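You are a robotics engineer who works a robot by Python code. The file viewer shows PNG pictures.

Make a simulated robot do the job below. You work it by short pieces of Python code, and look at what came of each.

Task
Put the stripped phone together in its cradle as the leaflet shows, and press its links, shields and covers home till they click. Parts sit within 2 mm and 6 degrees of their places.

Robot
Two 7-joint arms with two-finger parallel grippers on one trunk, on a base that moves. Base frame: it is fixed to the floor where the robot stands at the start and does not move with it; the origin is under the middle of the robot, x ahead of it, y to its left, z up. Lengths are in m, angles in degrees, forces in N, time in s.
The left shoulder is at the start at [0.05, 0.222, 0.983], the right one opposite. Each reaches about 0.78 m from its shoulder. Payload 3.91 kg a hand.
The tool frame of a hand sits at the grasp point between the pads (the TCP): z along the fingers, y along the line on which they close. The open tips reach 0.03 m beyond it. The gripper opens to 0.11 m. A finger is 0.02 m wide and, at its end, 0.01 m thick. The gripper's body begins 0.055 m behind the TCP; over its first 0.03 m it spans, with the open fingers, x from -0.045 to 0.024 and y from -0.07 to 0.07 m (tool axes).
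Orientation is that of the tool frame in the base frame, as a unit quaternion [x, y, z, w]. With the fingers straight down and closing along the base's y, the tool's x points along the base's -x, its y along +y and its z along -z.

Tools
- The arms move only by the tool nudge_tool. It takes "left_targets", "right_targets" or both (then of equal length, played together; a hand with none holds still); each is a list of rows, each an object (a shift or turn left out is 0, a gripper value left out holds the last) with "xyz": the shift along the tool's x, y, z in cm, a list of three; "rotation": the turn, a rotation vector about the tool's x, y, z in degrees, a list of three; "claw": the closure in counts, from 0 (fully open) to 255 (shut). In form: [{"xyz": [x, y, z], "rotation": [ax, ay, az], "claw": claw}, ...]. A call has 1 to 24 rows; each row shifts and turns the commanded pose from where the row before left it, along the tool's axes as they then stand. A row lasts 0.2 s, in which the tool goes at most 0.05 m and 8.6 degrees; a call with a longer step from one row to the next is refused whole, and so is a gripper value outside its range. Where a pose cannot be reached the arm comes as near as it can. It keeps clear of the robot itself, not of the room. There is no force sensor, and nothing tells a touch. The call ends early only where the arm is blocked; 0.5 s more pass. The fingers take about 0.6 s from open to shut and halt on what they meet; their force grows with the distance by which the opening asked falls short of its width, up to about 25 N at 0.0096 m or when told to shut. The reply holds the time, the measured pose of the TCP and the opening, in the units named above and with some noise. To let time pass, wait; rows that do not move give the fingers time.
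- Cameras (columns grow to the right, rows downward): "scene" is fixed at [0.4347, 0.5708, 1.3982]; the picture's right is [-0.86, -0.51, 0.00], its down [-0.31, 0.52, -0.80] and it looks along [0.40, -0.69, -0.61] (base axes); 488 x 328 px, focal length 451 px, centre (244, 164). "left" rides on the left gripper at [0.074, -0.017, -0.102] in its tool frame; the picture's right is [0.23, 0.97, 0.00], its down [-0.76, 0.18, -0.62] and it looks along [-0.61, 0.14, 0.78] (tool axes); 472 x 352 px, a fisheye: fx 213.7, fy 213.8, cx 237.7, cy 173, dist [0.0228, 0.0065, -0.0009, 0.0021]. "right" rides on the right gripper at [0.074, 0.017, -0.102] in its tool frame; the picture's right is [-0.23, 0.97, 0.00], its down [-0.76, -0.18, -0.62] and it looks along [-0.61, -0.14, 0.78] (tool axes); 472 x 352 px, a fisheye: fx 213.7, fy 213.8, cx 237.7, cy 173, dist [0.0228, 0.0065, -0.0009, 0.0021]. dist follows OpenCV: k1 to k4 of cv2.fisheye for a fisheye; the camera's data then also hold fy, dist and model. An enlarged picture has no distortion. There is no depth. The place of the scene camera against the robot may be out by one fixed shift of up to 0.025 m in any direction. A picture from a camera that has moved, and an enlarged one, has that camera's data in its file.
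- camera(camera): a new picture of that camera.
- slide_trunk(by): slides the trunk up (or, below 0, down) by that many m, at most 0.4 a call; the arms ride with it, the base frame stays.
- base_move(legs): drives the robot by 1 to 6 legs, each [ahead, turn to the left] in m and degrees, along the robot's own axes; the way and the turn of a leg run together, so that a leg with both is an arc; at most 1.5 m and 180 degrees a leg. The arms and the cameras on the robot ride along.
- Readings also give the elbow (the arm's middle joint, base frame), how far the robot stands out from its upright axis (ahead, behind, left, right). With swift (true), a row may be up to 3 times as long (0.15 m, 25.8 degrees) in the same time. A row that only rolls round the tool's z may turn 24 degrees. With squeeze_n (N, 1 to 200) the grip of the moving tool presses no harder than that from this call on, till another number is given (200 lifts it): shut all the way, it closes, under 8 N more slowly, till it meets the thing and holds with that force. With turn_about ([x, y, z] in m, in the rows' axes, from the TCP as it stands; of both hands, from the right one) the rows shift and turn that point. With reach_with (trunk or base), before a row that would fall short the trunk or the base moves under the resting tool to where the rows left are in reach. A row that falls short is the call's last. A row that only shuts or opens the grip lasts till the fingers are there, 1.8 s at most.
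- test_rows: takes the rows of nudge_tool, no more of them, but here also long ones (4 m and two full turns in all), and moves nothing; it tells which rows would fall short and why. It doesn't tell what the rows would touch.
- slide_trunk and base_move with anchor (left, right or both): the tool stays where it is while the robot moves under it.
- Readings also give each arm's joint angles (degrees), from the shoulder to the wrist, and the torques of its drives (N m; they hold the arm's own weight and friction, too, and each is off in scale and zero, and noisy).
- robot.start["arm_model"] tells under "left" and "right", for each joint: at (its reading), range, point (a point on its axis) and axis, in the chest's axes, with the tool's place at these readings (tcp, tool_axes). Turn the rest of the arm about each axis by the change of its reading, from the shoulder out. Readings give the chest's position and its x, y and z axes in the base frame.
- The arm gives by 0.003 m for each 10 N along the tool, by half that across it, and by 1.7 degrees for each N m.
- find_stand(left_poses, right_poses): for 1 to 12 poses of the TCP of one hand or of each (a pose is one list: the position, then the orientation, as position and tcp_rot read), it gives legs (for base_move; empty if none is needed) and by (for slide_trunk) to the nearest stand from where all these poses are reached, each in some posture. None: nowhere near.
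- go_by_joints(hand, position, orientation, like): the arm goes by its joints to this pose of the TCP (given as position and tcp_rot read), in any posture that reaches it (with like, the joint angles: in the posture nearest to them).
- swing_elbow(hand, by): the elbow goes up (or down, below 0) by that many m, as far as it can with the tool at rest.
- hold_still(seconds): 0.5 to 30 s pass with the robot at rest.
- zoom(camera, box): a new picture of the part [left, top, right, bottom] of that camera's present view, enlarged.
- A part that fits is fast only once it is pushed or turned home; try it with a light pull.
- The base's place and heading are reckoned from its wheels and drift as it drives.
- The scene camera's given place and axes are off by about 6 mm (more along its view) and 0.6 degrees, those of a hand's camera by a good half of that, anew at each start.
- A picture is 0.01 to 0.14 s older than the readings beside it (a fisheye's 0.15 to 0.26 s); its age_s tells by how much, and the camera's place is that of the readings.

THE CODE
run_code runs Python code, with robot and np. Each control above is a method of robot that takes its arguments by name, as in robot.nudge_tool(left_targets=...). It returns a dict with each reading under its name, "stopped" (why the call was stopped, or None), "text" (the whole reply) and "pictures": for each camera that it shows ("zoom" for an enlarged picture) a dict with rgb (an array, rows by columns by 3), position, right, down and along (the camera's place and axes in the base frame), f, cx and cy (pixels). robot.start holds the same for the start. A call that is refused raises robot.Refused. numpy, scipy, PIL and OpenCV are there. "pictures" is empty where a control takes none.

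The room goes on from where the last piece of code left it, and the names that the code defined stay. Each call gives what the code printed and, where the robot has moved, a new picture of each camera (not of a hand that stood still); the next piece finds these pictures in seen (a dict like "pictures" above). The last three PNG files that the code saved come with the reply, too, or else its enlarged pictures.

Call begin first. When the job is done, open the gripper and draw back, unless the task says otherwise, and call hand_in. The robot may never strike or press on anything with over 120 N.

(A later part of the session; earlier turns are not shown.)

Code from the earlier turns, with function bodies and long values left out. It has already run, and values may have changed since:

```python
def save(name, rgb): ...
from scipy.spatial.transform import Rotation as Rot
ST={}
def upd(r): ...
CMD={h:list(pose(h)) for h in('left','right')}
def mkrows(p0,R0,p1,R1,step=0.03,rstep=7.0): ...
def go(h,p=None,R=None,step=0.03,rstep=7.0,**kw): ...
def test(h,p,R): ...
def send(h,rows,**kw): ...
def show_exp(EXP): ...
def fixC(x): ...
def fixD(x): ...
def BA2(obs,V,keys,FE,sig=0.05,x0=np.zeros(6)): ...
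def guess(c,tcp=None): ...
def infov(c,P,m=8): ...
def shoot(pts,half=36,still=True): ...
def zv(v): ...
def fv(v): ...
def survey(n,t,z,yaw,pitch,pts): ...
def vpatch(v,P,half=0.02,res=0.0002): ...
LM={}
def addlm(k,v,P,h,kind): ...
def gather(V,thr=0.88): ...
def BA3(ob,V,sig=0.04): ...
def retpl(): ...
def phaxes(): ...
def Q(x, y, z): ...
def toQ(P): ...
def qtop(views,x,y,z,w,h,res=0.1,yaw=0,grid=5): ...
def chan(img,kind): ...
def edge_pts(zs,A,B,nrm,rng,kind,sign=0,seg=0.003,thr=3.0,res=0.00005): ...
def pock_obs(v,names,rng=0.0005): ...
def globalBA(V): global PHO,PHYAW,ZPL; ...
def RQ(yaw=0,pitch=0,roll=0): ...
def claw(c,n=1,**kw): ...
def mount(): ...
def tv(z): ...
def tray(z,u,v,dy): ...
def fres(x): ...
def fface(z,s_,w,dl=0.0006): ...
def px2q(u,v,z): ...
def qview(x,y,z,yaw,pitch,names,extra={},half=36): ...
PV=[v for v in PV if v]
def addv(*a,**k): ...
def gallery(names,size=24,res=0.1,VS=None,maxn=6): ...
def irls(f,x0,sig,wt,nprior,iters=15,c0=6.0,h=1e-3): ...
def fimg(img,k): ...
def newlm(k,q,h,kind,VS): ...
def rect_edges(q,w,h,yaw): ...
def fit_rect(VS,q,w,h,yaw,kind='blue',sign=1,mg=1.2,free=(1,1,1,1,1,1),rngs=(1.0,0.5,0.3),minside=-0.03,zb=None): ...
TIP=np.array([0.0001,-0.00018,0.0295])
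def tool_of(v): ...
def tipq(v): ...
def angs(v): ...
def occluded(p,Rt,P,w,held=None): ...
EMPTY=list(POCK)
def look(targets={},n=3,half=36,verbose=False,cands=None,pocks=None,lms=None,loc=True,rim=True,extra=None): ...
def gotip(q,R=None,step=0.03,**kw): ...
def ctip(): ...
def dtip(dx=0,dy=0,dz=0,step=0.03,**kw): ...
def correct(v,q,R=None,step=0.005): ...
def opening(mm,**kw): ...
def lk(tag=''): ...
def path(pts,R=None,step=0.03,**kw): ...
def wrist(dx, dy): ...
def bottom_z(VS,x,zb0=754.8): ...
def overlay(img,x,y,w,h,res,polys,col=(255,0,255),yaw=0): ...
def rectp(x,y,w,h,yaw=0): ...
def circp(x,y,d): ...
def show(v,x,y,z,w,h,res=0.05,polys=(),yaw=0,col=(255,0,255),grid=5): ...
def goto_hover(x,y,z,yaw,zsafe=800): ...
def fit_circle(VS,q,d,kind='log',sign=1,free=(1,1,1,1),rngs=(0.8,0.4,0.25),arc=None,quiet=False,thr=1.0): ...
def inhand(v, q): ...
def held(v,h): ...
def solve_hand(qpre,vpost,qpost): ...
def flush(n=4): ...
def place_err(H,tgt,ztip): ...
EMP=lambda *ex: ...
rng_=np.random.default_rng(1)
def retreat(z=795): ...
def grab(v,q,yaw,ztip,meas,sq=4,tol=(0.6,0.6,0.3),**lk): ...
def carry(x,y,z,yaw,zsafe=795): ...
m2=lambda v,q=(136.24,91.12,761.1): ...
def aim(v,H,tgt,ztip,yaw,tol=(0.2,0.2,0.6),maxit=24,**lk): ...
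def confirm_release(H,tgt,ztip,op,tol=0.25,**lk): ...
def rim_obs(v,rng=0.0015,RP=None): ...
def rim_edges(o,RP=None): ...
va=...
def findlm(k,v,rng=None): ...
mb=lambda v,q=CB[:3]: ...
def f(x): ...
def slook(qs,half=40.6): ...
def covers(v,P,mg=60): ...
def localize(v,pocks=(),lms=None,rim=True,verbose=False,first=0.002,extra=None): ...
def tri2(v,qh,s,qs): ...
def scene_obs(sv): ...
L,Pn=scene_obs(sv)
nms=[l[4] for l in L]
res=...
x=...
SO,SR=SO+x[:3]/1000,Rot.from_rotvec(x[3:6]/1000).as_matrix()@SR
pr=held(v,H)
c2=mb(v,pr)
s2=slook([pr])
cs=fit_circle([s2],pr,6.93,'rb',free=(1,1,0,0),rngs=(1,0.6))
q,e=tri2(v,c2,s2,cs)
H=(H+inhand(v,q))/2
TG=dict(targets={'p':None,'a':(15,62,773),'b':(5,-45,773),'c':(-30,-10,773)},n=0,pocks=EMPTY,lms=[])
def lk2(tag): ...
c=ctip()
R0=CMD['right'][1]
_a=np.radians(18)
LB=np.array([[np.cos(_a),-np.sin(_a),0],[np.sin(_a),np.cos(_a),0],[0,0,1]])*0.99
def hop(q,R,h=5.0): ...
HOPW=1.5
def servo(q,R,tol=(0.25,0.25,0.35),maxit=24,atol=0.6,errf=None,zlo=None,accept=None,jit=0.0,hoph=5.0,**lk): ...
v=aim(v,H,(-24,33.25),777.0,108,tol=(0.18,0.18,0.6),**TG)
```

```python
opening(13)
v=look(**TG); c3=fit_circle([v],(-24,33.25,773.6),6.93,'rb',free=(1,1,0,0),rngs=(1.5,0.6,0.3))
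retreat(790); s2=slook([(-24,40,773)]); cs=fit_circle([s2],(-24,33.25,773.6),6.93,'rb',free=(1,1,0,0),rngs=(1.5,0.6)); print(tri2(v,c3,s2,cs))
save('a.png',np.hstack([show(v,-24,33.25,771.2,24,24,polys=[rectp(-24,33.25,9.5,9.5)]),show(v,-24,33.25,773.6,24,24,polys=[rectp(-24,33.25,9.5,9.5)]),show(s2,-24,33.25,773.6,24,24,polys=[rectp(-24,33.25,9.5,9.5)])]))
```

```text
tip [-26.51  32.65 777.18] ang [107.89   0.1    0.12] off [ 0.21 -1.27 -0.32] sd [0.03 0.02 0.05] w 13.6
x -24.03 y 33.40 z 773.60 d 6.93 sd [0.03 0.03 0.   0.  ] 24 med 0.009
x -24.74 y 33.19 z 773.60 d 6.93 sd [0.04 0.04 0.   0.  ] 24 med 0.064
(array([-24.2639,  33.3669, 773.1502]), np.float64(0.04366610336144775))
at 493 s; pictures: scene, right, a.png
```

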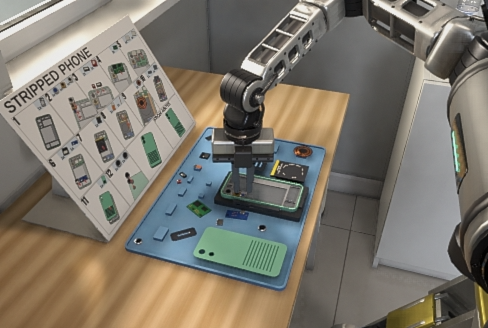

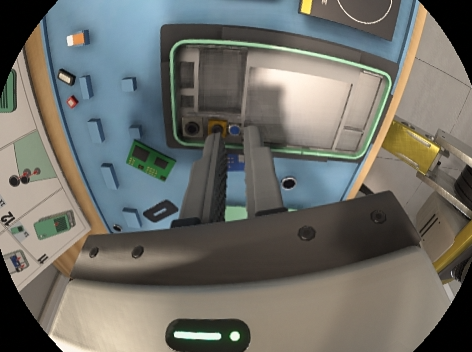

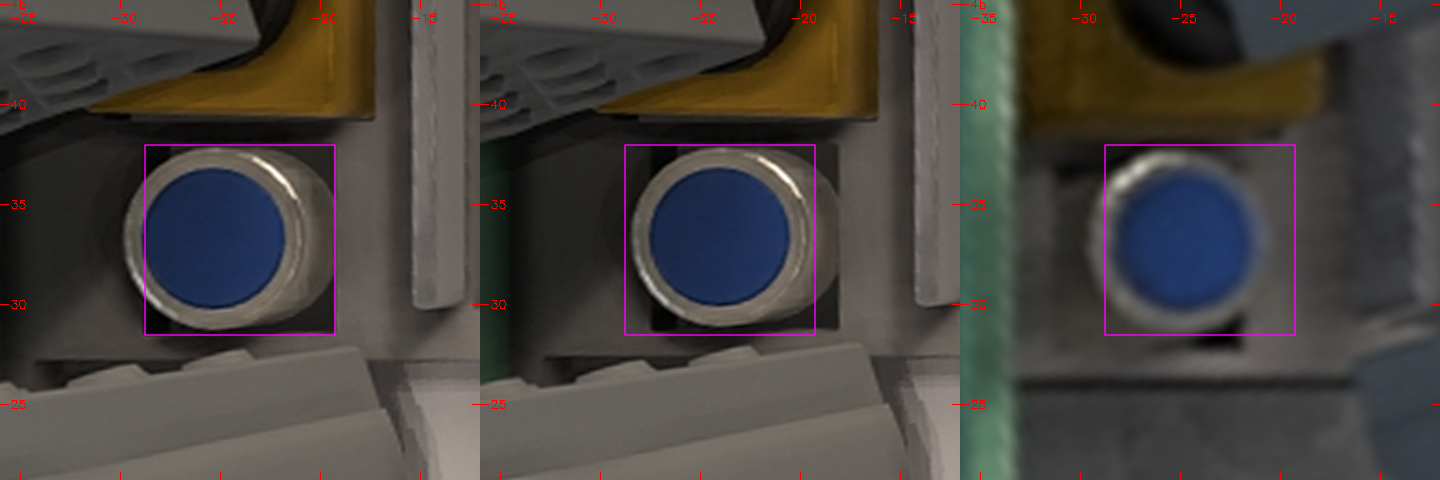

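```python
EMPTY.remove('blue')
opening(0)
gotip((-10,40,805)); gotip((-10,60,805),RQ(-160),rstep=6); gotip((0,100,805),RQ(-70),rstep=6); gotip((5,200,800),RQ(0,20))
va=look({'a':(-20,178,758),'b':(25,178,758),'c':(-25,140,758),'d':(30,140,758),'p':(-25,70,776),'p2':(25,70,776),'g':(-70,110,757)},n=0,verbose=True)
save('a.png',qtop(zv(va),5,165,758.6,110,80,0.08))
```

```text
STOPPED None ['right hand out of reach, approached as far as the arm can: row 10 (row 10: joint 4 at its end (1 is at the shoulder); short by 0.005 m and 2.0 degrees)']
Traceback (most recent call last):
  File "code74", line 4, in <module>
    gotip((-10,40,805)); gotip((-10,60,805),RQ(-160),rstep=6); gotip((0,100,805),RQ(-70),rstep=6); gotip((5,200,800),RQ(0,20))
                                                                                                   ~~~~~^^^^^^^^^^^^^^^^^^^^^^
  File "code42", line 43, in gotip
    return go('right',Q(*q)-R.apply(TIP),R,step=step,**kw)
  File "code6", line 36, in go
    return send(h,mkrows(p0,R0,p,R,step,rstep),**kw)
  File "code8", line 15, in send
    print('STOPPED',r['stopped'],odd); resync(h); raise RuntimeError('move fell short')
                                                  ^^^^^^^^^^^^^^^^^^^^^^^^^^^^^^^^^^^^^
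RuntimeError: move fell short
at 505 s; pictures: scene, right
```

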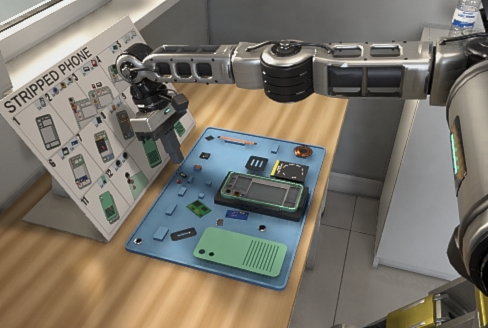

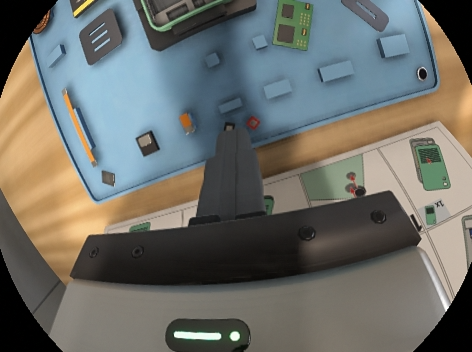

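```python
def gotip(q,R=None,step=0.03,**kw):
    R=CMD['right'][1] if R is None else R; p=Q(*q)-R.apply(TIP)
    if np.linalg.norm(p-CMD['right'][0])>0.025 or (R*CMD['right'][1].inv()).magnitude()>0.2:
        tx=test('right',p,R)
        if 'every row' not in tx: raise RuntimeError(tx)
    return go('right',p,R,step=step,**kw)
gotip((45,165,805),RQ(0,8))
va=look({'a':(-20,178,758),'b':(20,178,758),'c':(-25,140,758),'d':(20,140,758),'p':(-25,70,776),'p2':(25,70,776),'g':(-70,110,757)},n=0,verbose=True)
save('a.png',qtop(zv(va),-5,165,758.6,90,80,0.08))
```

```text
shift [-0.51  0.37  0.6 ] edges ear3:5/0.08 r:1/-0.27 red0:1/-0.01 red1:2/-0.26 red3:2/-0.02 t:16/0.03 lm {'gb': 0.14, 'link': 0.02}
tip [ 41.41 163.84 806.53] ang [-0.42  7.87 -0.17] off [-3.59 -1.16  1.53] sd [0.06 0.05 0.14] w 0.3
at 507 s; pictures: scene, right, a.png
```

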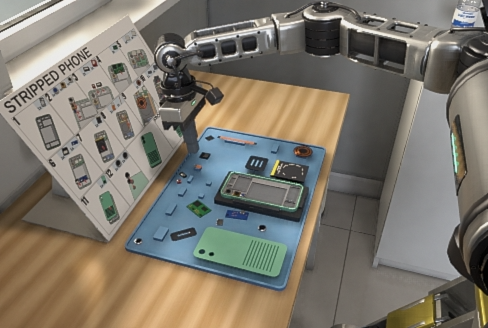

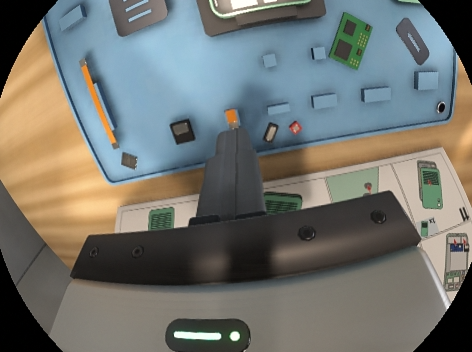

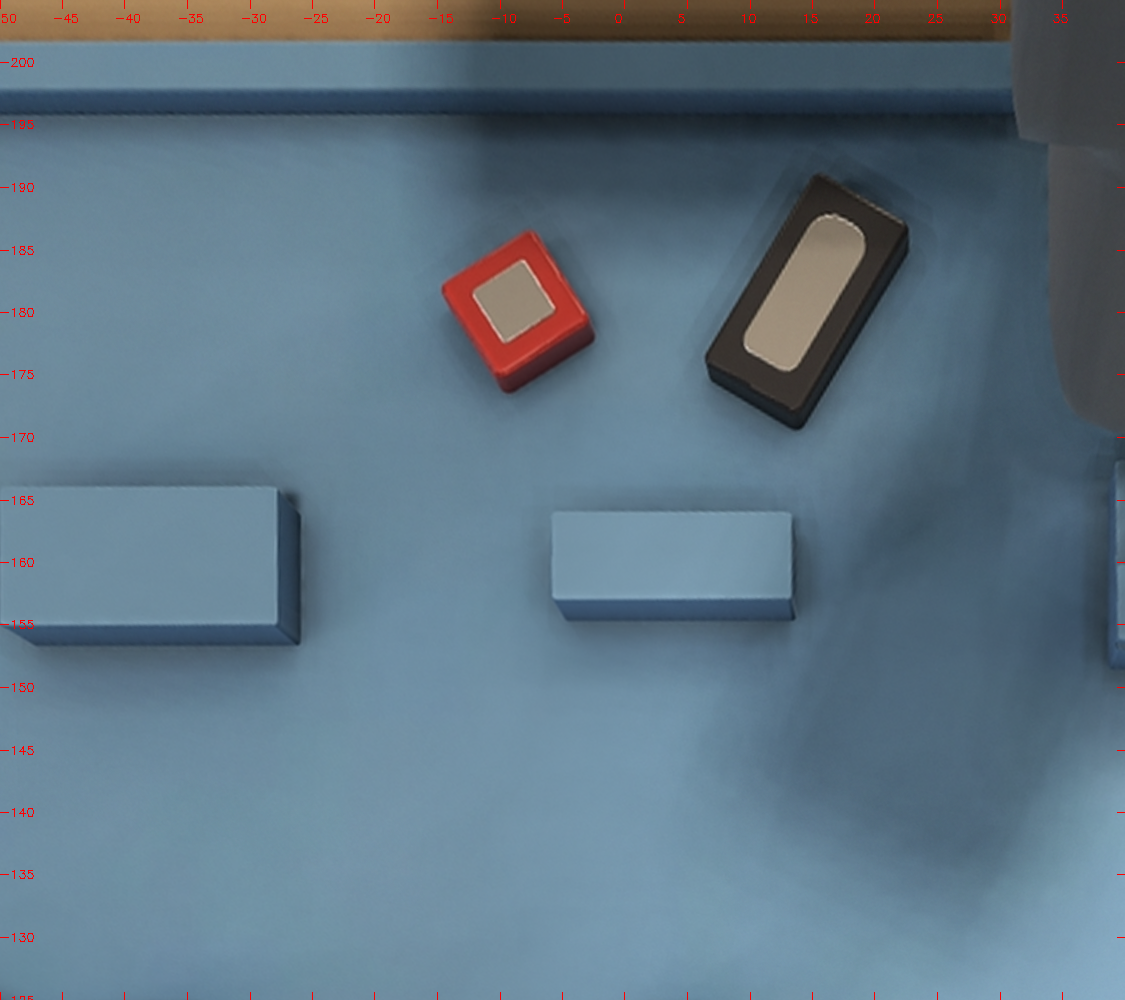

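```python
VV=PV+[va]
RP_=fit_rect(VV,(-8.8,180.7,758.75),4.8,4.8,33,kind='rb',sign=1,mg=0.5,minside=-9,rngs=(0.6,0.3,0.25))
EP_=fit_rect(VV,(14.5,181.6,758.75),13.3,4.6,59,kind='log',sign=-1,mg=1.4,minside=-9,rngs=(0.6,0.3,0.25))
SP_=fit_rect(VV,(93.7,158.1,759.1),14,9,0,kind='log',sign=-1,mg=2,minside=-9,rngs=(0.6,0.3,0.25))
def txy(yaw): a=np.radians(yaw); return np.array([np.sin(a),-np.cos(a)]),np.array([-np.cos(a),-np.sin(a)])
def fingers(x,y,yaw,op,th=9.5):
    ex,ey=txy(yaw); return [rectp(*(np.array([x,y])+ey*s*(op/2+th/2)),th,20,yaw) for s in(-1,1)]
yw=-57.2; ex,ey=txy(yw); g=RP_[:2]+ex*5.5+ey*0.3; print(g)
save('a.png',show(va,-5,175,758.6,70,56,0.07,polys=fingers(*g,yw,11.2)+[rectp(*RP_[:2],8.7,8.7,33),rectp(*EP_[:2],17.7,8.7,EP_[5])]))
opening(11.3)
goto_hover(g[0]+3.5,g[1]+1,768,yw)
v=servo((*g,763),RQ(yw),tol=(0.6,0.6,1),targets={'p':(*RP_[:2],758.7)},verbose=True)
```

```text
x -8.81 y 180.75 z 758.88 w 5.07 h 5.04 yaw 32.44 sd [0.05 0.05 0.08 0.09 0.08 1.61] n [8 8 8 8] med 0.019
x 14.50 y 181.57 z 758.99 w 13.09 h 5.04 yaw 59.03 sd [0.04 0.06 0.07 0.12 0.05 0.49] n [ 4  5 25 22] med 0.032
x 93.67 y 158.19 z 758.95 w 14.02 h 9.07 yaw 0.13 sd [0.05 0.03 0.07 0.09 0.05 0.52] n [ 8  8 20 20] med 0.016
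[-13.5916 178.0227]
shift [ 0.03 -0.34  0.83] edges bat1:5/0.11 bat3:8/0.05 ear0:1/-0.01 ear1:2/-0.06 ear2:5/-0.07 ear3:4/0.32 l:10/0.04 main1:9/0.04 main2:12/-0.02 main3:6/0.03 r:14/-0.16 red0:1/-0.06 red1:2/-0.01 red2:2/-0.11 red3:2/0.09 t:17/0.04 lm {'cov1': 0.4}
tip [-10.89 179.08 768.54] ang [-57.41  -0.05   0.2 ] off [-0.8   0.06  0.54] sd [0.19 0.16 0.22] w 11.1
shift [ 0.16  1.   -0.02] edges bat1:4/0.10 bat3:10/0.06 ear0:1/-0.01 ear1:2/-0.06 ear2:5/-0.08 ear3:5/0.21 l:10/0.10 main1:9/0.04 main2:10/-0.01 main3:7/0.01 r:14/-0.21 red1:2/-0.01 red2:2/-0.15 red3:2/-0.10 t:17/0.02 lm {'cov1': 0.37}
tip [-15.07 177.5  761.75] ang [-57.4   -0.06   0.18] off [-2.15 -0.6  -0.31] sd [0.2  0.16 0.22] w 11.1
shift [ 0.15 -0.15  0.32] edges bat1:5/0.12 bat3:10/0.03 ear0:1/-0.01 ear1:2/-0.07 ear2:5/-0.05 ear3:4/0.22 l:10/0.05 main1:9/0.05 main2:10/-0.04 main3:6/0.05 r:13/-0.31 red0:2/-0.03 red1:2/-0.02 red2:2/-0.10 red3:2/-0.28 t:17/0.08 lm {'cov1': 0.34}
tip [-12.28 178.54 762.78] ang [-57.42   0.02   0.16] off [-1.25 -0.18 -0.27] sd [0.18 0.16 0.21] w 11.1
shift [-0.43 -0.14 -0.25] edges bat1:5/0.14 bat3:10/-0.00 ear0:1/0.00 ear1:2/-0.03 ear2:5/-0.04 ear3:5/0.28 l:10/-0.01 main1:9/0.09 main2:11/-0.05 main3:7/0.04 r:14/-0.33 red0:2/-0.02 red1:2/-0.02 red2:2/-0.05 red3:2/-0.20 t:17/0.12 lm {'cov1': 0.45}
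tip [-13.94 178.52 763.18] ang [-57.46  -0.01   0.15] off [-1.74  0.26  0.17] sd [0.19 0.16 0.21] w 11.1
  ok after 3 e [-0.34  0.5   0.18] a [-0.1   0.11  0.26]
at 519 s; pictures: scene, right, a.png
```

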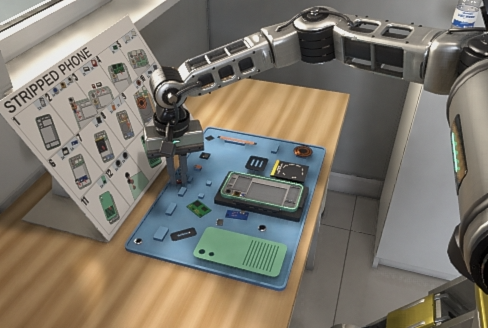

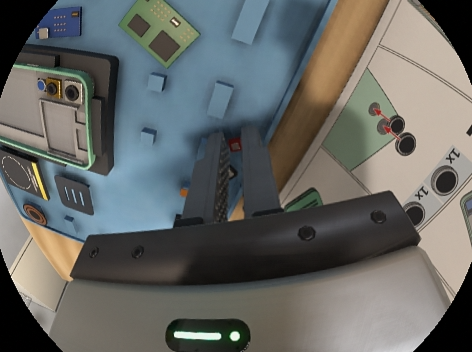

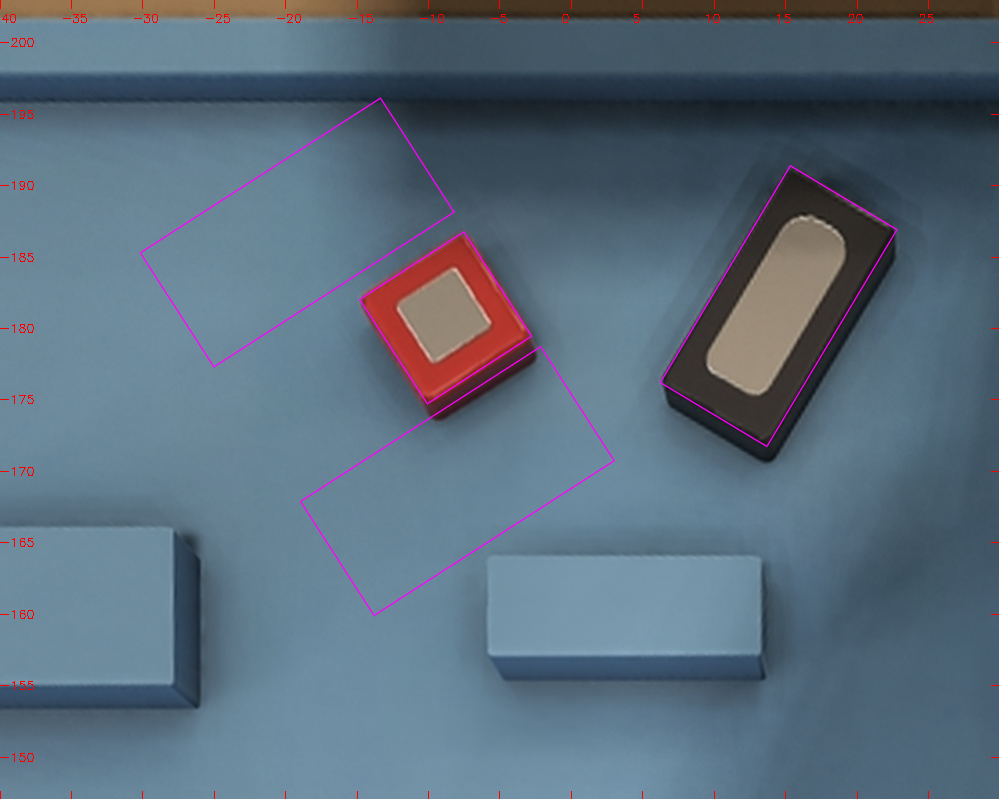

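```python
import io,contextlib
def quiet(f,*a,**k):
    with contextlib.redirect_stdout(io.StringIO()) as s: r=f(*a,**k)
    return r,s.getvalue()
_findlm2=findlm
def findlm(k,v,rng=None):
    L=LM[k]
    if 'rect' not in L: return _findlm2(k,v,rng)
    x0,kw=L['rect']
    if not covers(v,L['P'],40): return None
    x,s=quiet(fit_rect,[v],x0[:3],*x0[3:],free=(1,1,0,0,0,0),minside=-9,rngs=(1.5,0.6,0.3) if (rng or 20)>10 else (0.6,0.3),**kw)
    if 'few' in s: return None
    n=[int(a) for a in s.split('n [')[1].split(']')[0].split()]; med=float(s.split()[-1])
    if n[0]+n[1]<2 or n[2]+n[3]<2 or med>0.12: return None
    dd=v['R'].T@(Q(*x[:3])-v['o']); return dd/np.linalg.norm(dd),0.99
KR=dict(kind='rb',sign=1,mg=0.5); KE=dict(kind='log',sign=-1,mg=1.4); KS=dict(kind='log',sign=-1,mg=2)
RP_[5]=32.8
LM['red']=dict(P=Q(*RP_[:3]),rect=(RP_.copy(),KR)); LM['ear']=dict(P=Q(*EP_[:3]),rect=(EP_.copy(),KE)); LM['spk']=dict(P=Q(*SP_[:3]),rect=(SP_.copy(),KS))
LM.pop('cov1')
TR=dict(targets={'p':(*RP_[:2],758.7),'g':(-75,110,757),'t':(0,72,776)},n=0,pocks=[],lms=['gb','red','ear'])
v=look(verbose=True,**TR)
mr=lambda v,q=RP_[:3],yaw=32.8: fit_rect([v],q,5.05,5.05,yaw,free=(1,1,0,0,0,0),minside=-9,rngs=(0.8,0.4,0.25),**KR)
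print(mr(v))
v=servo((*g,760.8),RQ(yw),tol=(0.45,0.45,0.6),**TR)
save('a.png',show(v,*RP_[:3],30,30,polys=fingers(*v['tip'][:2],yw,11.1)+[rectp(*RP_[:2],8.7,8.7,33)],yaw=yw))
```

```text
shift [-0.69  0.51 -0.05] edges r:10/-0.09 t:17/-0.02 lm {'red': 0.03, 'ear': 0.03}
tip [-14.64 178.48 763.38] ang [-57.39   0.     0.12] off [-2.45  0.21  0.37] sd [0.09 0.04 0.12] w 11.1
x -8.78 y 180.78 z 758.88 w 5.05 h 5.05 yaw 32.80 sd [0.09 0.09 0.   0.   0.   0.  ] n [2 2 2 2] med 0.038
[ -8.7797 180.78   758.8808   5.05     5.05    32.8   ]
tip [-14.58 178.46 763.33] ang [-57.42   0.01   0.12] off [-2.39  0.2   0.31] sd [0.09 0.04 0.12] w 11.1
tip [-13.73 178.24 760.11] ang [-57.34   0.05   0.13] off [-2.78  0.61  0.06] sd [0.09 0.04 0.13] w 11.1
tip [-13.63 178.29 761.12] ang [-57.36  -0.03   0.12] off [-2.69  0.66  0.09] sd [0.09 0.04 0.12] w 11.1
  ok after 2 e [-0.04  0.27  0.32] a [-0.06  0.1   0.16]
at 524 s; pictures: scene, a.png
```

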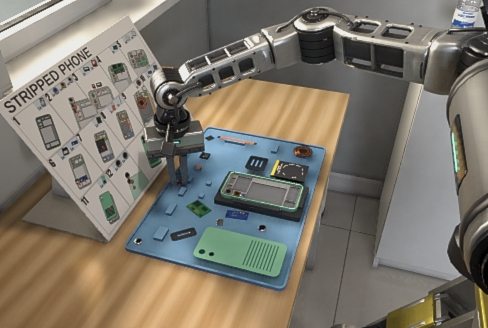

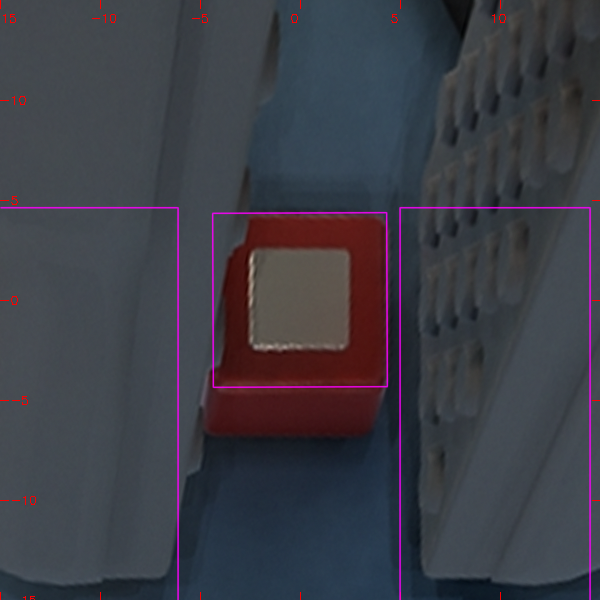

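```python
dtip(dz=-4.0,step=0.001); flush(2)
v0=look(verbose=True,**TR); c0=mr(v0)
save('a.png',show(v0,*RP_[:3],30,30,polys=fingers(*v0['tip'][:2],yw,11.1)+[rectp(*RP_[:2],8.7,8.7,33)],yaw=yw))
if abs(v0['tip'][2]-757.1)<0.45:
    r=claw(255,squeeze_n=4); print(r['right_width'])
    TR['lms']=['gb','ear']
    v1=look(verbose=True,**TR); c1=mr(v1)
    H=solve_hand(c0[:3],v1,c1[:3]); print('H',(H-TIP)*1000,'direct',(inhand(v1,c1[:3])-TIP)*1000)
    save('b.png',show(v1,*RP_[:3],30,30,polys=[rectp(*RP_[:2],8.7,8.7,33)],yaw=yw))
```

```text
shift [-0.08  1.    0.24] edges r:14/-0.05 t:17/0.03 lm {'red': 0.01}
tip [-13.36 177.91 757.45] ang [-57.31  -0.03   0.06] off [-2.41  0.28  0.41] sd [0.09 0.04 0.12] w 11.1
x -8.80 y 180.73 z 758.88 w 5.05 h 5.05 yaw 32.80 sd [0.09 0.09 0.   0.   0.   0.  ] n [2 2 2 2] med 0.038
0.0081
shift [-0.19  0.2  -0.17] edges r:14/0.03 t:17/0.01 lm {}
tip [-12.58 177.6  757.04] ang [-57.35  -0.03   0.07] off [-1.64 -0.02  0.01] sd [0.43 0.28 0.37] w 8.1
few
H [-4.8766  0.6189 -1.8342] direct [-4.877   0.6188 -1.8336]
at 528 s; pictures: scene, right, a.png, b.png
```

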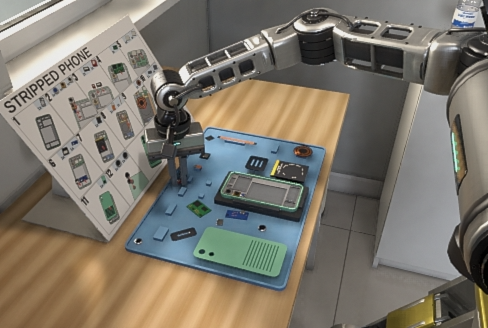

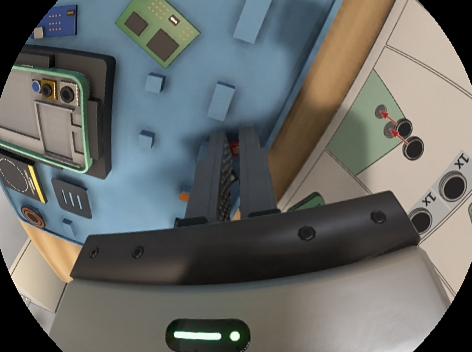

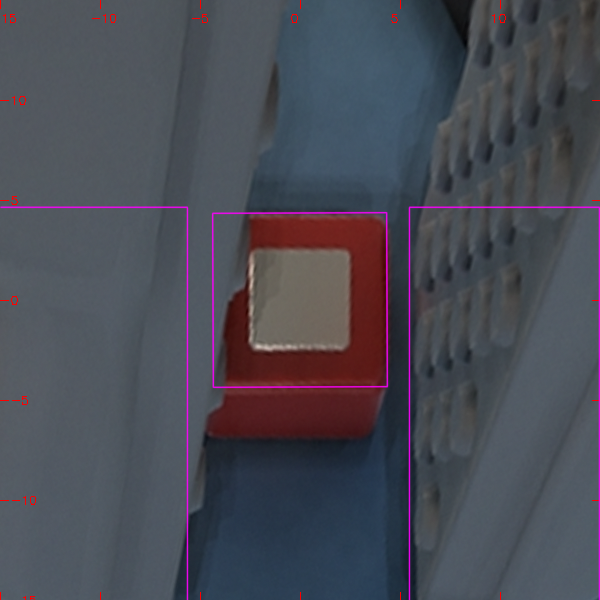

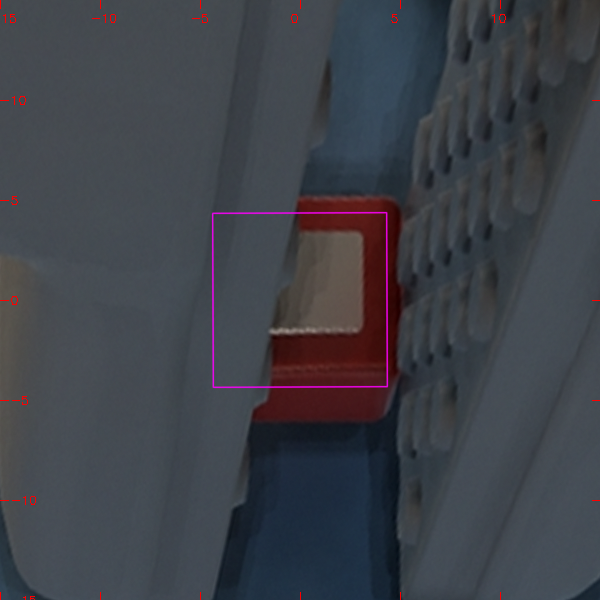

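```python
def same_pose(v0,v1):
    w=dict(v1); w['o'],w['R']=v0['o'].copy(),v0['R'].copy(); w['tip']=v0['tip']
    for vv in (v0,w):
        ob=rim_obs(vv,0.0015); print({nm:round(float(np.median([o[5] for o in ob if o[0]==nm]))*1000,2) for nm in 'lrtb' if any(o[0]==nm for o in ob)})
    return w
w1=same_pose(v0,v1)
save('a.png',np.hstack([show(vv,*RP_[:3],24,24,polys=[rectp(*RP_[:2],8.7,8.7,33),rectp(*RP_[:2],5.05,5.05,33)],yaw=yw) for vv in (v0,w1)]))
save('b.png',np.hstack([qtop(zv(vv),-72,110,757,50,50,0.1) for vv in (v0,w1)]))
```

```text
{'r': -0.07, 't': 0.02}
{'r': -0.2, 't': 0.03}
at 528 s; pictures: a.png, b.png
```

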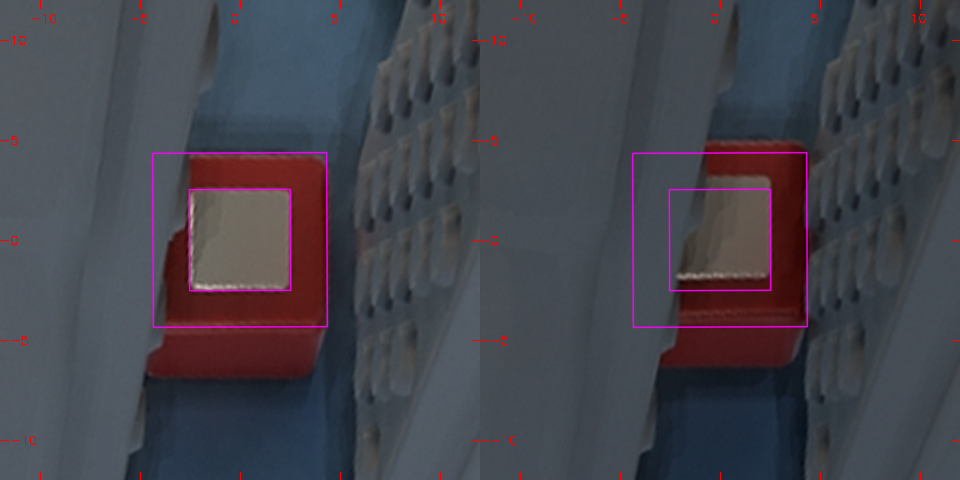

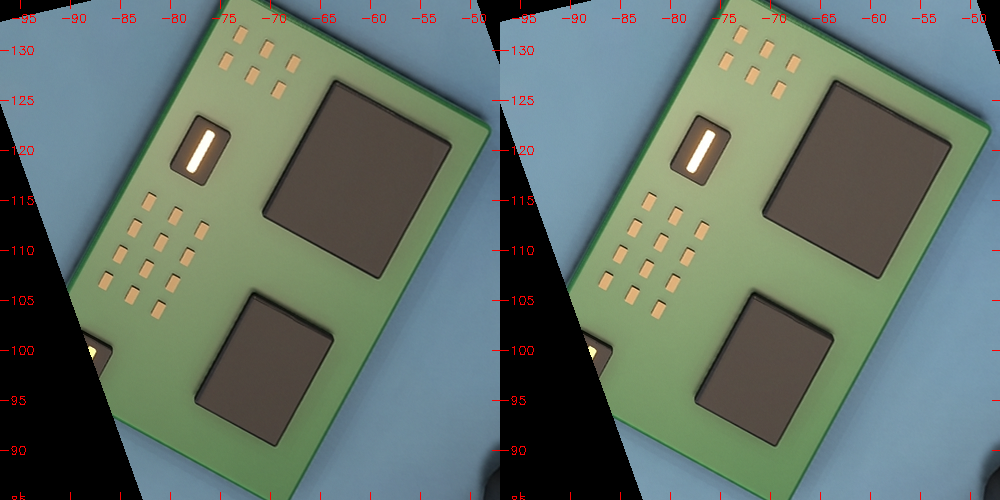

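```python
def fit_rect(VS,q,w,h,yaw,kind='blue',sign=1,mg=1.2,free=(1,1,1,1,1,1),rngs=(1.0,0.5,0.3),minside=-0.03,zb=None,sides=(0,1,2,3),seg=0.002,thr=1.5):
    x=np.array([q[0],q[1],q[2],w,h,yaw],float); rt,up=phaxes(); x00=x.copy()
    for rng in rngs:
        ob=[]
        for v in VS:
            if not any(covers(v,Q(*c,x[2]),15) for c,_,_,_ in rect_edges(x,*x[3:])): continue
            o=toQ(v['o']); zs=zv(v)
            for j,(c,n,t,dt) in enumerate(rect_edges(x,*x[3:])):
                if j not in sides: continue
                side=-(o[:2]-c)@n/(o[2]-x[2]); zz=x[2]; top_=1
                if side<minside:
                    if zb is None: continue
                    zz=zb; top_=0
                for Pq,s,g in edge_pts(zs,Q(*(c-t*(dt-mg)),zz),Q(*(c+t*(dt-mg)),zz),rt*n[0]+up*n[1],(max(rng,0.6) if v['o'][2]>1.2 else rng)/1000,kind,sign,seg=seg,thr=thr*(0.4 if v['o'][2]>1.2 else 1)):
                    ob.append((j,o,toQ(Pq)-o,top_))
        if len(ob)<3: print('few'); return x
        J=np.array([o[0] for o in ob]);O=np.array([o[1] for o in ob]);D=np.array([o[2] for o in ob]);T=np.array([o[3] for o in ob])
        def f(y):
            X=O+D*((np.where(T,y[2],zb or 0)-O[:,2])/D[:,2])[:,None]; E=rect_edges(y,*y[3:6]); C=np.array([e[0] for e in E]); N=np.array([e[1] for e in E])
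            return np.r_[((X[:,:2]-C[J])*N[J]).sum(1),(y-x00)/np.where(np.array(free)>0,np.array(free)*[3,3,1,1,1,5],1e-3)]
        x,cov=irls(f,x,0.1,0.6,6)
    r=f(x)[:-6]; print('x %.2f y %.2f z %.2f w %.2f h %.2f yaw %.2f'%tuple(x),'sd',np.round(np.sqrt(np.diag(cov)),2),'n',np.bincount(J,minlength=4),'med %.3f'%np.median(np.abs(r)))
    return x
c1=fit_rect([w1],(*(c0[:2]-ex*0.65),c0[2]),5.05,5.05,yw,free=(1,1,0,0,0,0),minside=-9,rngs=(0.5,0.3),sides=(1,2,3),seg=0.001,**KR)
H=solve_hand(c0[:3],w1,c1[:3]); print('H',(H-TIP)*1000,'direct',(inhand(w1,c1[:3])-TIP)*1000)
LM.pop('red')
def turn_to(yaw,q=None):
    cur=ST.get('_yaw')
    q=ctip() if q is None else np.array(q)
    rt,up=phaxes(); xx=CMD['right'][1].apply([1,0,0]); y0=np.degrees(np.arctan2(xx@rt,-xx@up))
    y0=y0-360 if y0>55 else y0; y1=yaw-360 if yaw>55 else yaw
    n=int(np.ceil(abs(y1-y0)/100)) or 1; c=ctip()
    for i in range(1,n+1): gotip(c+(q-c)*i/n,RQ(y0+(y1-y0)*i/n),step=0.015,rstep=5)
dtip(dz=6,step=0.002); gotip((*ctip()[:2],797),step=0.01); turn_to(-90,(0,20,797)); turn_to(108,(8,20,797)); gotip((8,20,782),step=0.008)
TG=dict(targets={'p':None,'a':(15,62,773),'b':(5,-45,773),'c':(-26,35,773)},n=0,pocks=EMPTY,lms=[])
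v2=look(verbose=True,**TG); pr=held(v2,H); s2=slook([pr])
def both(v,s,pr,w,h,yaw,kw,sides=(1,2,3),seg=0.001):
    a=fit_rect([v],pr,w,h,yaw,free=(1,1,0,0,0,0),minside=-9,rngs=(0.8,0.4,0.25),sides=sides,seg=seg,**kw)
    b=fit_rect([s],pr,w,h,yaw,free=(1,1,0,0,0,0),minside=-9,rngs=(1.5,0.8,0.6),seg=seg,**kw)
    return a,b
a,b=both(v2,s2,pr,5.05,5.05,v2['ang'][0],KR); q,e=tri2(v2,a,s2,b); print(q,e,(inhand(v2,q)-TIP)*1000)
print('blue',tri2(v2,fit_circle([v2],(-24,33.3,773.4),6.93,'rb',free=(1,1,0,0)),s2,fit_circle([s2],(-24,33.3,773.4),6.93,'rb',free=(1,1,0,0),rngs=(1.5,0.6))))
save('a.png',np.hstack([show(vv,*q,20,20,polys=[rectp(*q[:2],5.05,5.05,108)],yaw=108) for vv in (v2,s2)]))
```

```text
x -8.30 y 181.06 z 758.88 w 5.05 h 5.05 yaw -57.20 sd [0.07 0.08 0.   0.   0.   0.  ] n [0 4 4 3] med 0.044
H [-5.3628  0.0581 -2.3907] direct [-5.9574 -0.0793 -1.433 ]
shift [-0.63 -0.17  0.35] edges b:9/0.04 bat1:11/0.04 bat2:18/-0.02 ear0:2/-0.09 ear1:2/-0.02 ear2:5/-0.03 ear3:4/0.02 l:7/0.07 main1:6/-0.03 main2:6/-0.01 main3:14/0.00 r:16/0.03 red0:2/-0.12 red1:2/-0.08 red2:2/-0.03 red3:2/0.02 spk2:4/-0.01 spk3:5/0.00 sub1:2/0.02 sub2:11/-0.01 sub3:7/0.04 t:12/0.06 lm {}
tip [  5.6   19.54 782.23] ang [107.82   0.18  -0.25] off [-2.4  -0.46  0.23] sd [0.03 0.02 0.05] w 8.1
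x 0.49 y 17.79 z 784.60 w 5.05 h 5.05 yaw 107.82 sd [0.07 0.08 0.   0.   0.   0.  ] n [0 4 4 3] med 0.046
x 0.87 y 17.98 z 784.60 w 5.05 h 5.05 yaw 107.82 sd [0.07 0.07 0.   0.   0.   0.  ] n [4 4 4 4] med 0.067
[  0.6197  17.8555 784.8249] 0.11332726002641476 [-5.2436  0.0618 -2.6161]
few
x -24.52 y 33.28 z 773.40 d 6.93 sd [0.04 0.04 0.   0.  ] 24 med 0.063
blue (array([-24.2209,  33.3457, 773.1198]), np.float64(0.05213810907885454))
at 542 s; pictures: scene, right, a.png
```

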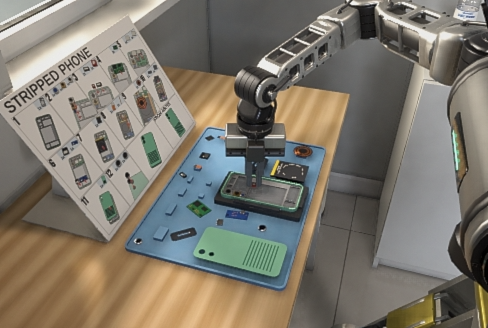

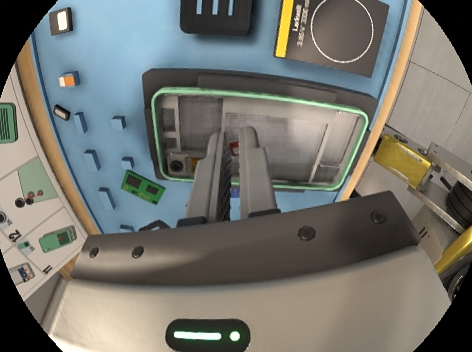

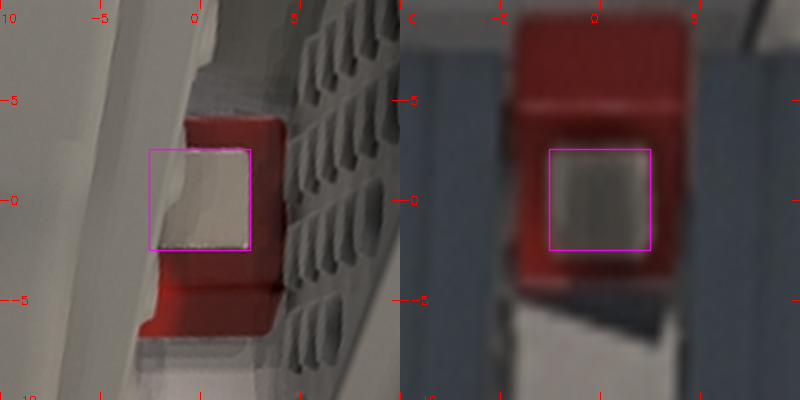

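```python
H=(H+inhand(v2,q))/2
dtip(dz=8); turn_to(0,(-3,63,790)); gotip((-3,63,783),step=0.005)
TG=dict(targets={'p':None,'a':(27,62,773),'c':(-30,30,773),'b':(20,10,773)},n=0,pocks=EMP('red'),lms=[])
v=look(verbose=True,**TG)
v=aim(v,H,(-5,68),777.0,0,tol=(0.18,0.18,0.6),**TG); print(v['info'])
pr=held(v,H); a=fit_rect([v],pr,5.05,5.05,0,free=(1,1,0,0,0,0),minside=-9,rngs=(0.6,0.3),sides=(1,2,3),seg=0.001,**KR)
save('a.png',np.hstack([show(v,-5,68,z,24,24,polys=[rectp(-5,68,9.5,9.5)]) for z in (771.2,pr[2]-4.4,pr[2]-0.2)]))
```

```text
shift [ 0.18  0.61 -0.14] edges bat1:14/0.08 bat3:1/0.10 ear1:2/-0.07 ear3:1/-0.18 l:15/0.01 main1:5/0.02 main3:13/-0.01 r:24/0.03 t:2/0.03 lm {}
tip [ -6.02  64.1  782.89] ang [-0.35 -0.2   0.09] off [-3.02  1.1  -0.11] sd [0.04 0.06 0.11] w 8.1
tip [ -4.8   62.3  777.87] ang [-0.37 -0.23  0.01] off [-2.84  0.69  0.26] sd [0.04 0.05 0.08] w 8.1
tip [ -4.7   62.28 776.62] ang [ 0.09 -0.2  -0.06] off [-2.57  0.26 -0.13] sd [0.04 0.05 0.08] w 8.1
tip [ -5.54  62.21 776.98] ang [ 0.11  0.21 -0.1 ] off [-3.29 -0.02  0.05] sd [0.04 0.05 0.08] w 8.1
tip [ -4.58  62.39 776.81] ang [ 0.06  0.2  -0.09] off [-2.53 -0.   -0.13] sd [0.03 0.04 0.08] w 8.1
tip [ -4.75  62.98 776.86] ang [ 0.08  0.2  -0.09] off [-2.62  0.52 -0.13] sd [0.04 0.04 0.08] w 8.1
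tip [ -4.65  63.06 777.27] ang [ 0.1  -0.28 -0.04] off [-2.49  0.66  0.25] sd [0.04 0.05 0.08] w 8.1
tip [ -5.45  62.66 776.21] ang [ 0.08 -0.2  -0.02] off [-3.24  0.32 -0.76] sd [0.04 0.05 0.08] w 8.1
tip [ -4.43  62.62 777.23] ang [ 0.11 -0.21 -0.02] off [-2.29  0.27  0.15] sd [0.04 0.05 0.08] w 8.1
tip [ -4.46  62.11 776.65] ang [ 0.07 -0.2   0.  ] off [-2.26 -0.26 -0.41] sd [0.04 0.05 0.08] w 8.1
tip [ -5.28  62.61 776.33] ang [ 0.1  -0.18 -0.12] off [-3.02  0.18 -0.77] sd [0.04 0.05 0.08] w 8.1
tip [ -4.43  62.49 776.47] ang [ 0.07  0.24 -0.12] off [-2.21  0.05 -0.69] sd [0.04 0.05 0.08] w 8.1
tip [ -4.71  62.35 777.53] ang [ 0.05  0.17 -0.09] off [-2.44 -0.15  0.27] sd [0.04 0.05 0.08] w 8.1
tip [ -5.32  63.15 777.23] ang [ 0.09  0.22 -0.06] off [-3.03  0.61  0.02] sd [0.04 0.05 0.08] w 8.1
tip [ -4.8   62.22 776.85] ang [ 0.06  0.21 -0.14] off [-2.49 -0.26 -0.37] sd [0.04 0.05 0.08] w 8.1
tip [ -4.67  62.2  776.42] ang [ 0.07  0.17 -0.05] off [-2.34 -0.31 -0.83] sd [0.04 0.05 0.08] w 8.1
tip [ -4.51  62.28 777.19] ang [ 0.12  0.22 -0.08] off [-2.16 -0.31 -0.12] sd [0.04 0.05 0.08] w 8.1
tip [ -5.62  63.39 777.59] ang [ 0.06  0.19 -0.12] off [-3.24  0.7   0.24] sd [0.04 0.05 0.08] w 8.1
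tip [ -4.84  63.6  777.12] ang [ 0.01 -0.2   0.  ] off [-2.46  0.96 -0.13] sd [0.04 0.05 0.08] w 8.1
tip [ -4.59  63.15 776.62] ang [-0.01 -0.2  -0.  ] off [-2.22  0.58 -0.66] sd [0.04 0.05 0.08] w 8.1
tip [ -4.92  63.05 777.28] ang [ 0.04 -0.2   0.13] off [-2.55  0.57 -0.03] sd [0.04 0.05 0.08] w 8.1
tip [ -4.88  63.04 776.3 ] ang [ 0.08 -0.18  0.13] off [-2.47  0.59 -0.93] sd [0.04 0.05 0.08] w 8.1
tip [ -4.53  62.99 777.15] ang [ 0.06 -0.27  0.04] off [-2.14  0.59 -0.11] sd [0.04 0.05 0.08] w 8.1
tip [ -5.53  62.9  777.02] ang [ 0.08 -0.31  0.07] off [-3.11  0.58 -0.27] sd [0.04 0.05 0.08] w 8.1
tip [ -5.25  62.83 776.91] ang [ 0.06 -0.3   0.07] off [-2.84  0.5  -0.41] sd [0.04 0.05 0.08] w 8.1
  NOT reached [-0.32  0.12 -0.09]
shift [-1.01 -0.21 -0.07] edges bat1:14/0.05 bat3:14/-0.05 ear1:2/-0.07 ear2:3/0.02 ear3:1/0.04 l:14/0.06 main1:4/-0.00 main2:5/-0.03 main3:9/0.02 r:24/-0.04 t:3/0.03 lm {}
x -5.26 y 68.09 z 779.44 w 5.05 h 5.05 yaw 0.00 sd [0.08 0.07 0.   0.   0.   0.  ] n [0 4 4 3] med 0.042
at 610 s; pictures: scene, right, a.png
```

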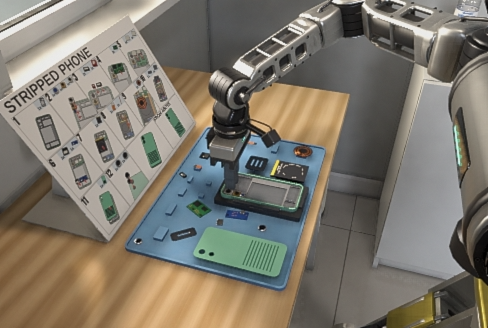

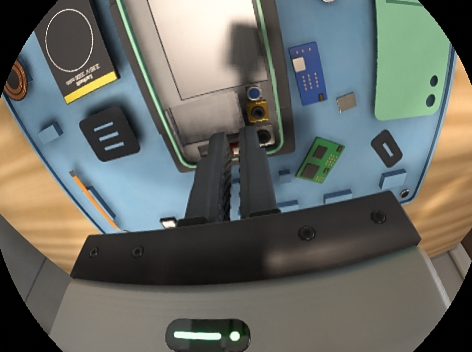

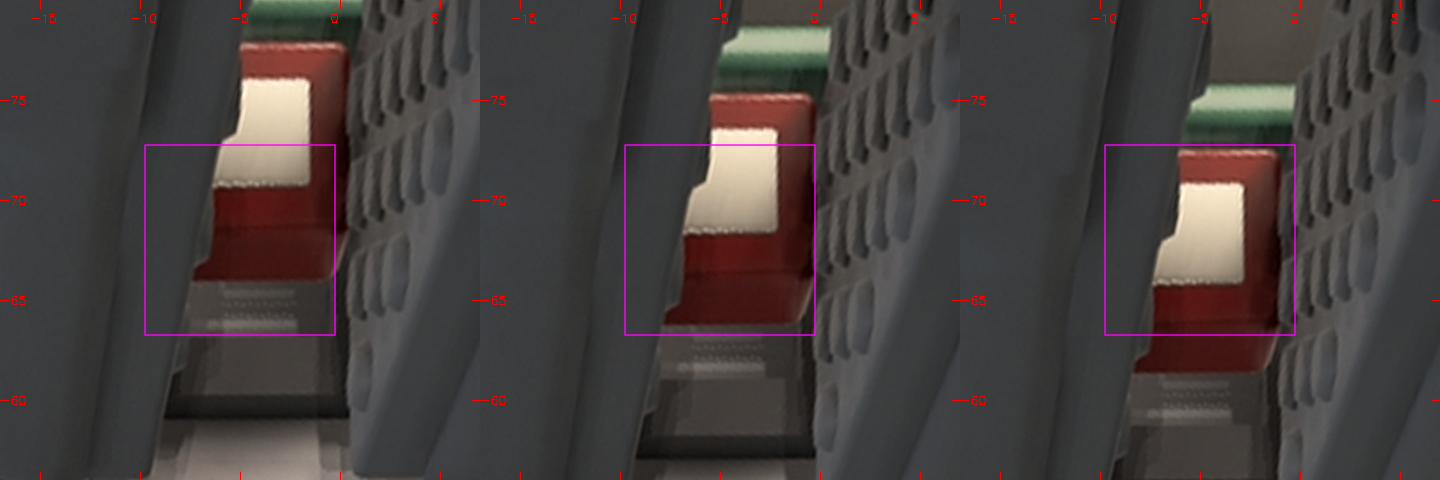

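```python
HOPL=2.0; LOG=[]
def hop(q,R,h=5.0):
    p0,R0=CMD['right']; c=ctip(); a=rng_.uniform(0,2*np.pi); w=np.array([np.cos(a),np.sin(a)])*HOPL; q=np.array(q)
    mode=int(rng_.integers(0,3)) if HOPL>0 else 0
    if mode==0: pts=[(c+[0,0,h*0.6],R0,.004),(q+[w[0],w[1],h+rng_.uniform(0,6)],R,.006),(q+[0,0,h*0.6],R,.004),(q+[0,0,1.2],R,.004),(q,R,.004)]
    elif mode==1: pts=[(c+[0,0,h*0.6],R0,.004),(q+[w[0],w[1],h],R,.004),(q+[w[0],w[1],0.8],R,.004),(q+[w[0],w[1],0.8],R,.004),(q,R,.004)]
    else: pts=[(c+[0,0,h*0.6],R0,.004),(q+[3*w[0],3*w[1],h+4],R,.01),(q+[w[0],w[1],2.5],R,.01),(q,R,.001)]
    rows=[]
    for qq,RR,st in pts:
        p=Q(*qq)-RR.apply(TIP); rows+=mkrows(p0,R0,p,RR,st); p0,R0=p,RR
    print('m%d a%4d'%(mode,np.degrees(a)),end=' ')
    return send('right',rows)
v=servo((0,0,0),RQ(0),tol=(0.18,0.18,0.6),errf=place_err(H,(-5,68),777.1),jit=0.3,atol=0.8,maxit=24,**TG); print(v['info'])
```

```text
tip [ -5.3   62.85 776.94] ang [ 0.06 -0.3   0.07] off [-2.88  0.52 -0.39] sd [0.04 0.05 0.08] w 8.1
m0 a  96 tip [ -5.06  62.14 777.1 ] ang [ 0.02  0.17 -0.07] off [-3.   -0.05 -0.38] sd [0.04 0.05 0.08] w 8.1
m0 a 299 tip [ -5.23  63.39 777.06] ang [ 0.08  0.27 -0.11] off [-3.23  0.92 -0.42] sd [0.04 0.04 0.08] w 8.1
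m1 a 177 tip [ -4.9   62.3  776.83] ang [-0.47 -0.33  0.07] off [-3.    0.07 -0.67] sd [0.04 0.05 0.08] w 8.1
m1 a 280 tip [ -4.95  63.13 777.43] ang [-0.43  0.19 -0.08] off [-3.03  0.8  -0.14] sd [0.04 0.04 0.08] w 8.1
m0 a 109 tip [ -5.11  62.56 776.96] ang [0.07 0.4  0.35] off [-3.19  0.31 -0.55] sd [0.04 0.05 0.08] w 8.1
  ok after 5 e [-0.16 -0.12 -0.14] a [-0.25 -0.47 -0.07]
shift [-0.85  0.15  0.01] edges bat1:14/0.06 bat3:14/-0.03 ear1:2/-0.05 ear2:3/-0.02 ear3:1/-0.02 l:14/0.01 main1:5/0.02 main2:5/0.03 main3:9/-0.01 r:24/0.03 t:3/0.03 lm {}
at 624 s; pictures: scene, 2417_zoom.png, 2418_zoom.png, 2419_zoom.png
```

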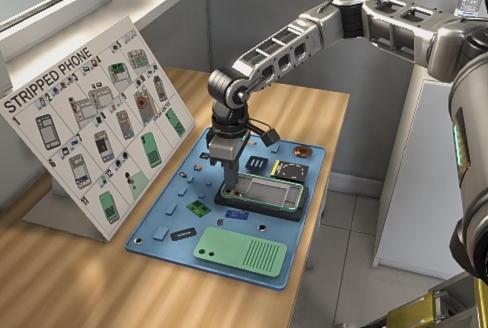

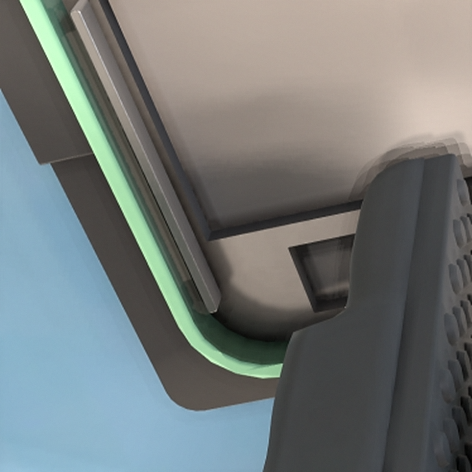

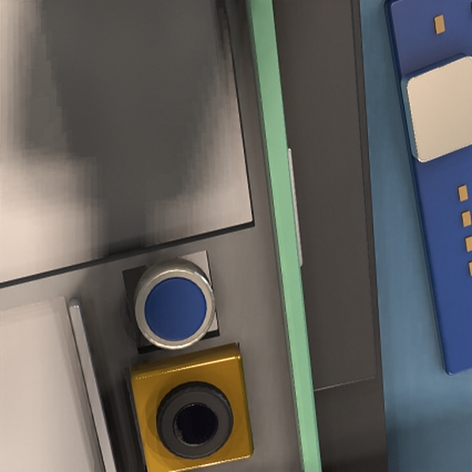

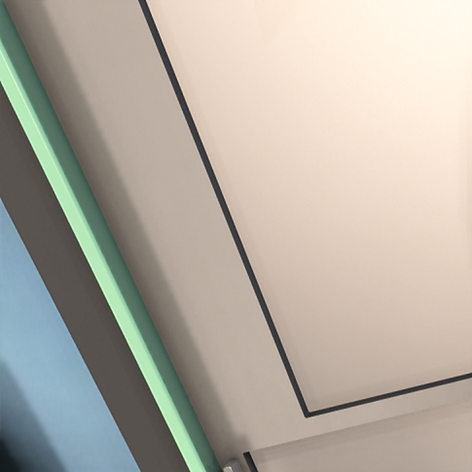

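```python
opening(12.5)
v=look(**TG); a=fit_rect([v],(-5,68,773.7),5.05,5.05,0,free=(1,1,0,0,0,1),minside=-9,rngs=(1.2,0.6,0.3),sides=(1,2,3),seg=0.001,**KR)
retreat(790); s2=slook([(-5,68,773)])
save('a.png',np.hstack([show(v,-5,68,z,24,24,polys=[rectp(-5,68,9.5,9.5)]) for z in (771.2,773.5)]+[show(s2,-5,68,773.5,24,24,polys=[rectp(-5,68,9.5,9.5)])]))
```

```text
tip [ -5.07  62.58 776.9 ] ang [0.05 0.41 0.35] off [-3.15  0.34 -0.6 ] sd [0.04 0.04 0.08] w 12.3
x -5.38 y 67.69 z 773.70 w 5.05 h 5.05 yaw -0.14 sd [0.08 0.06 0.   0.   0.   2.19] n [0 4 4 4] med 0.010
at 627 s; pictures: scene, right, a.png
```

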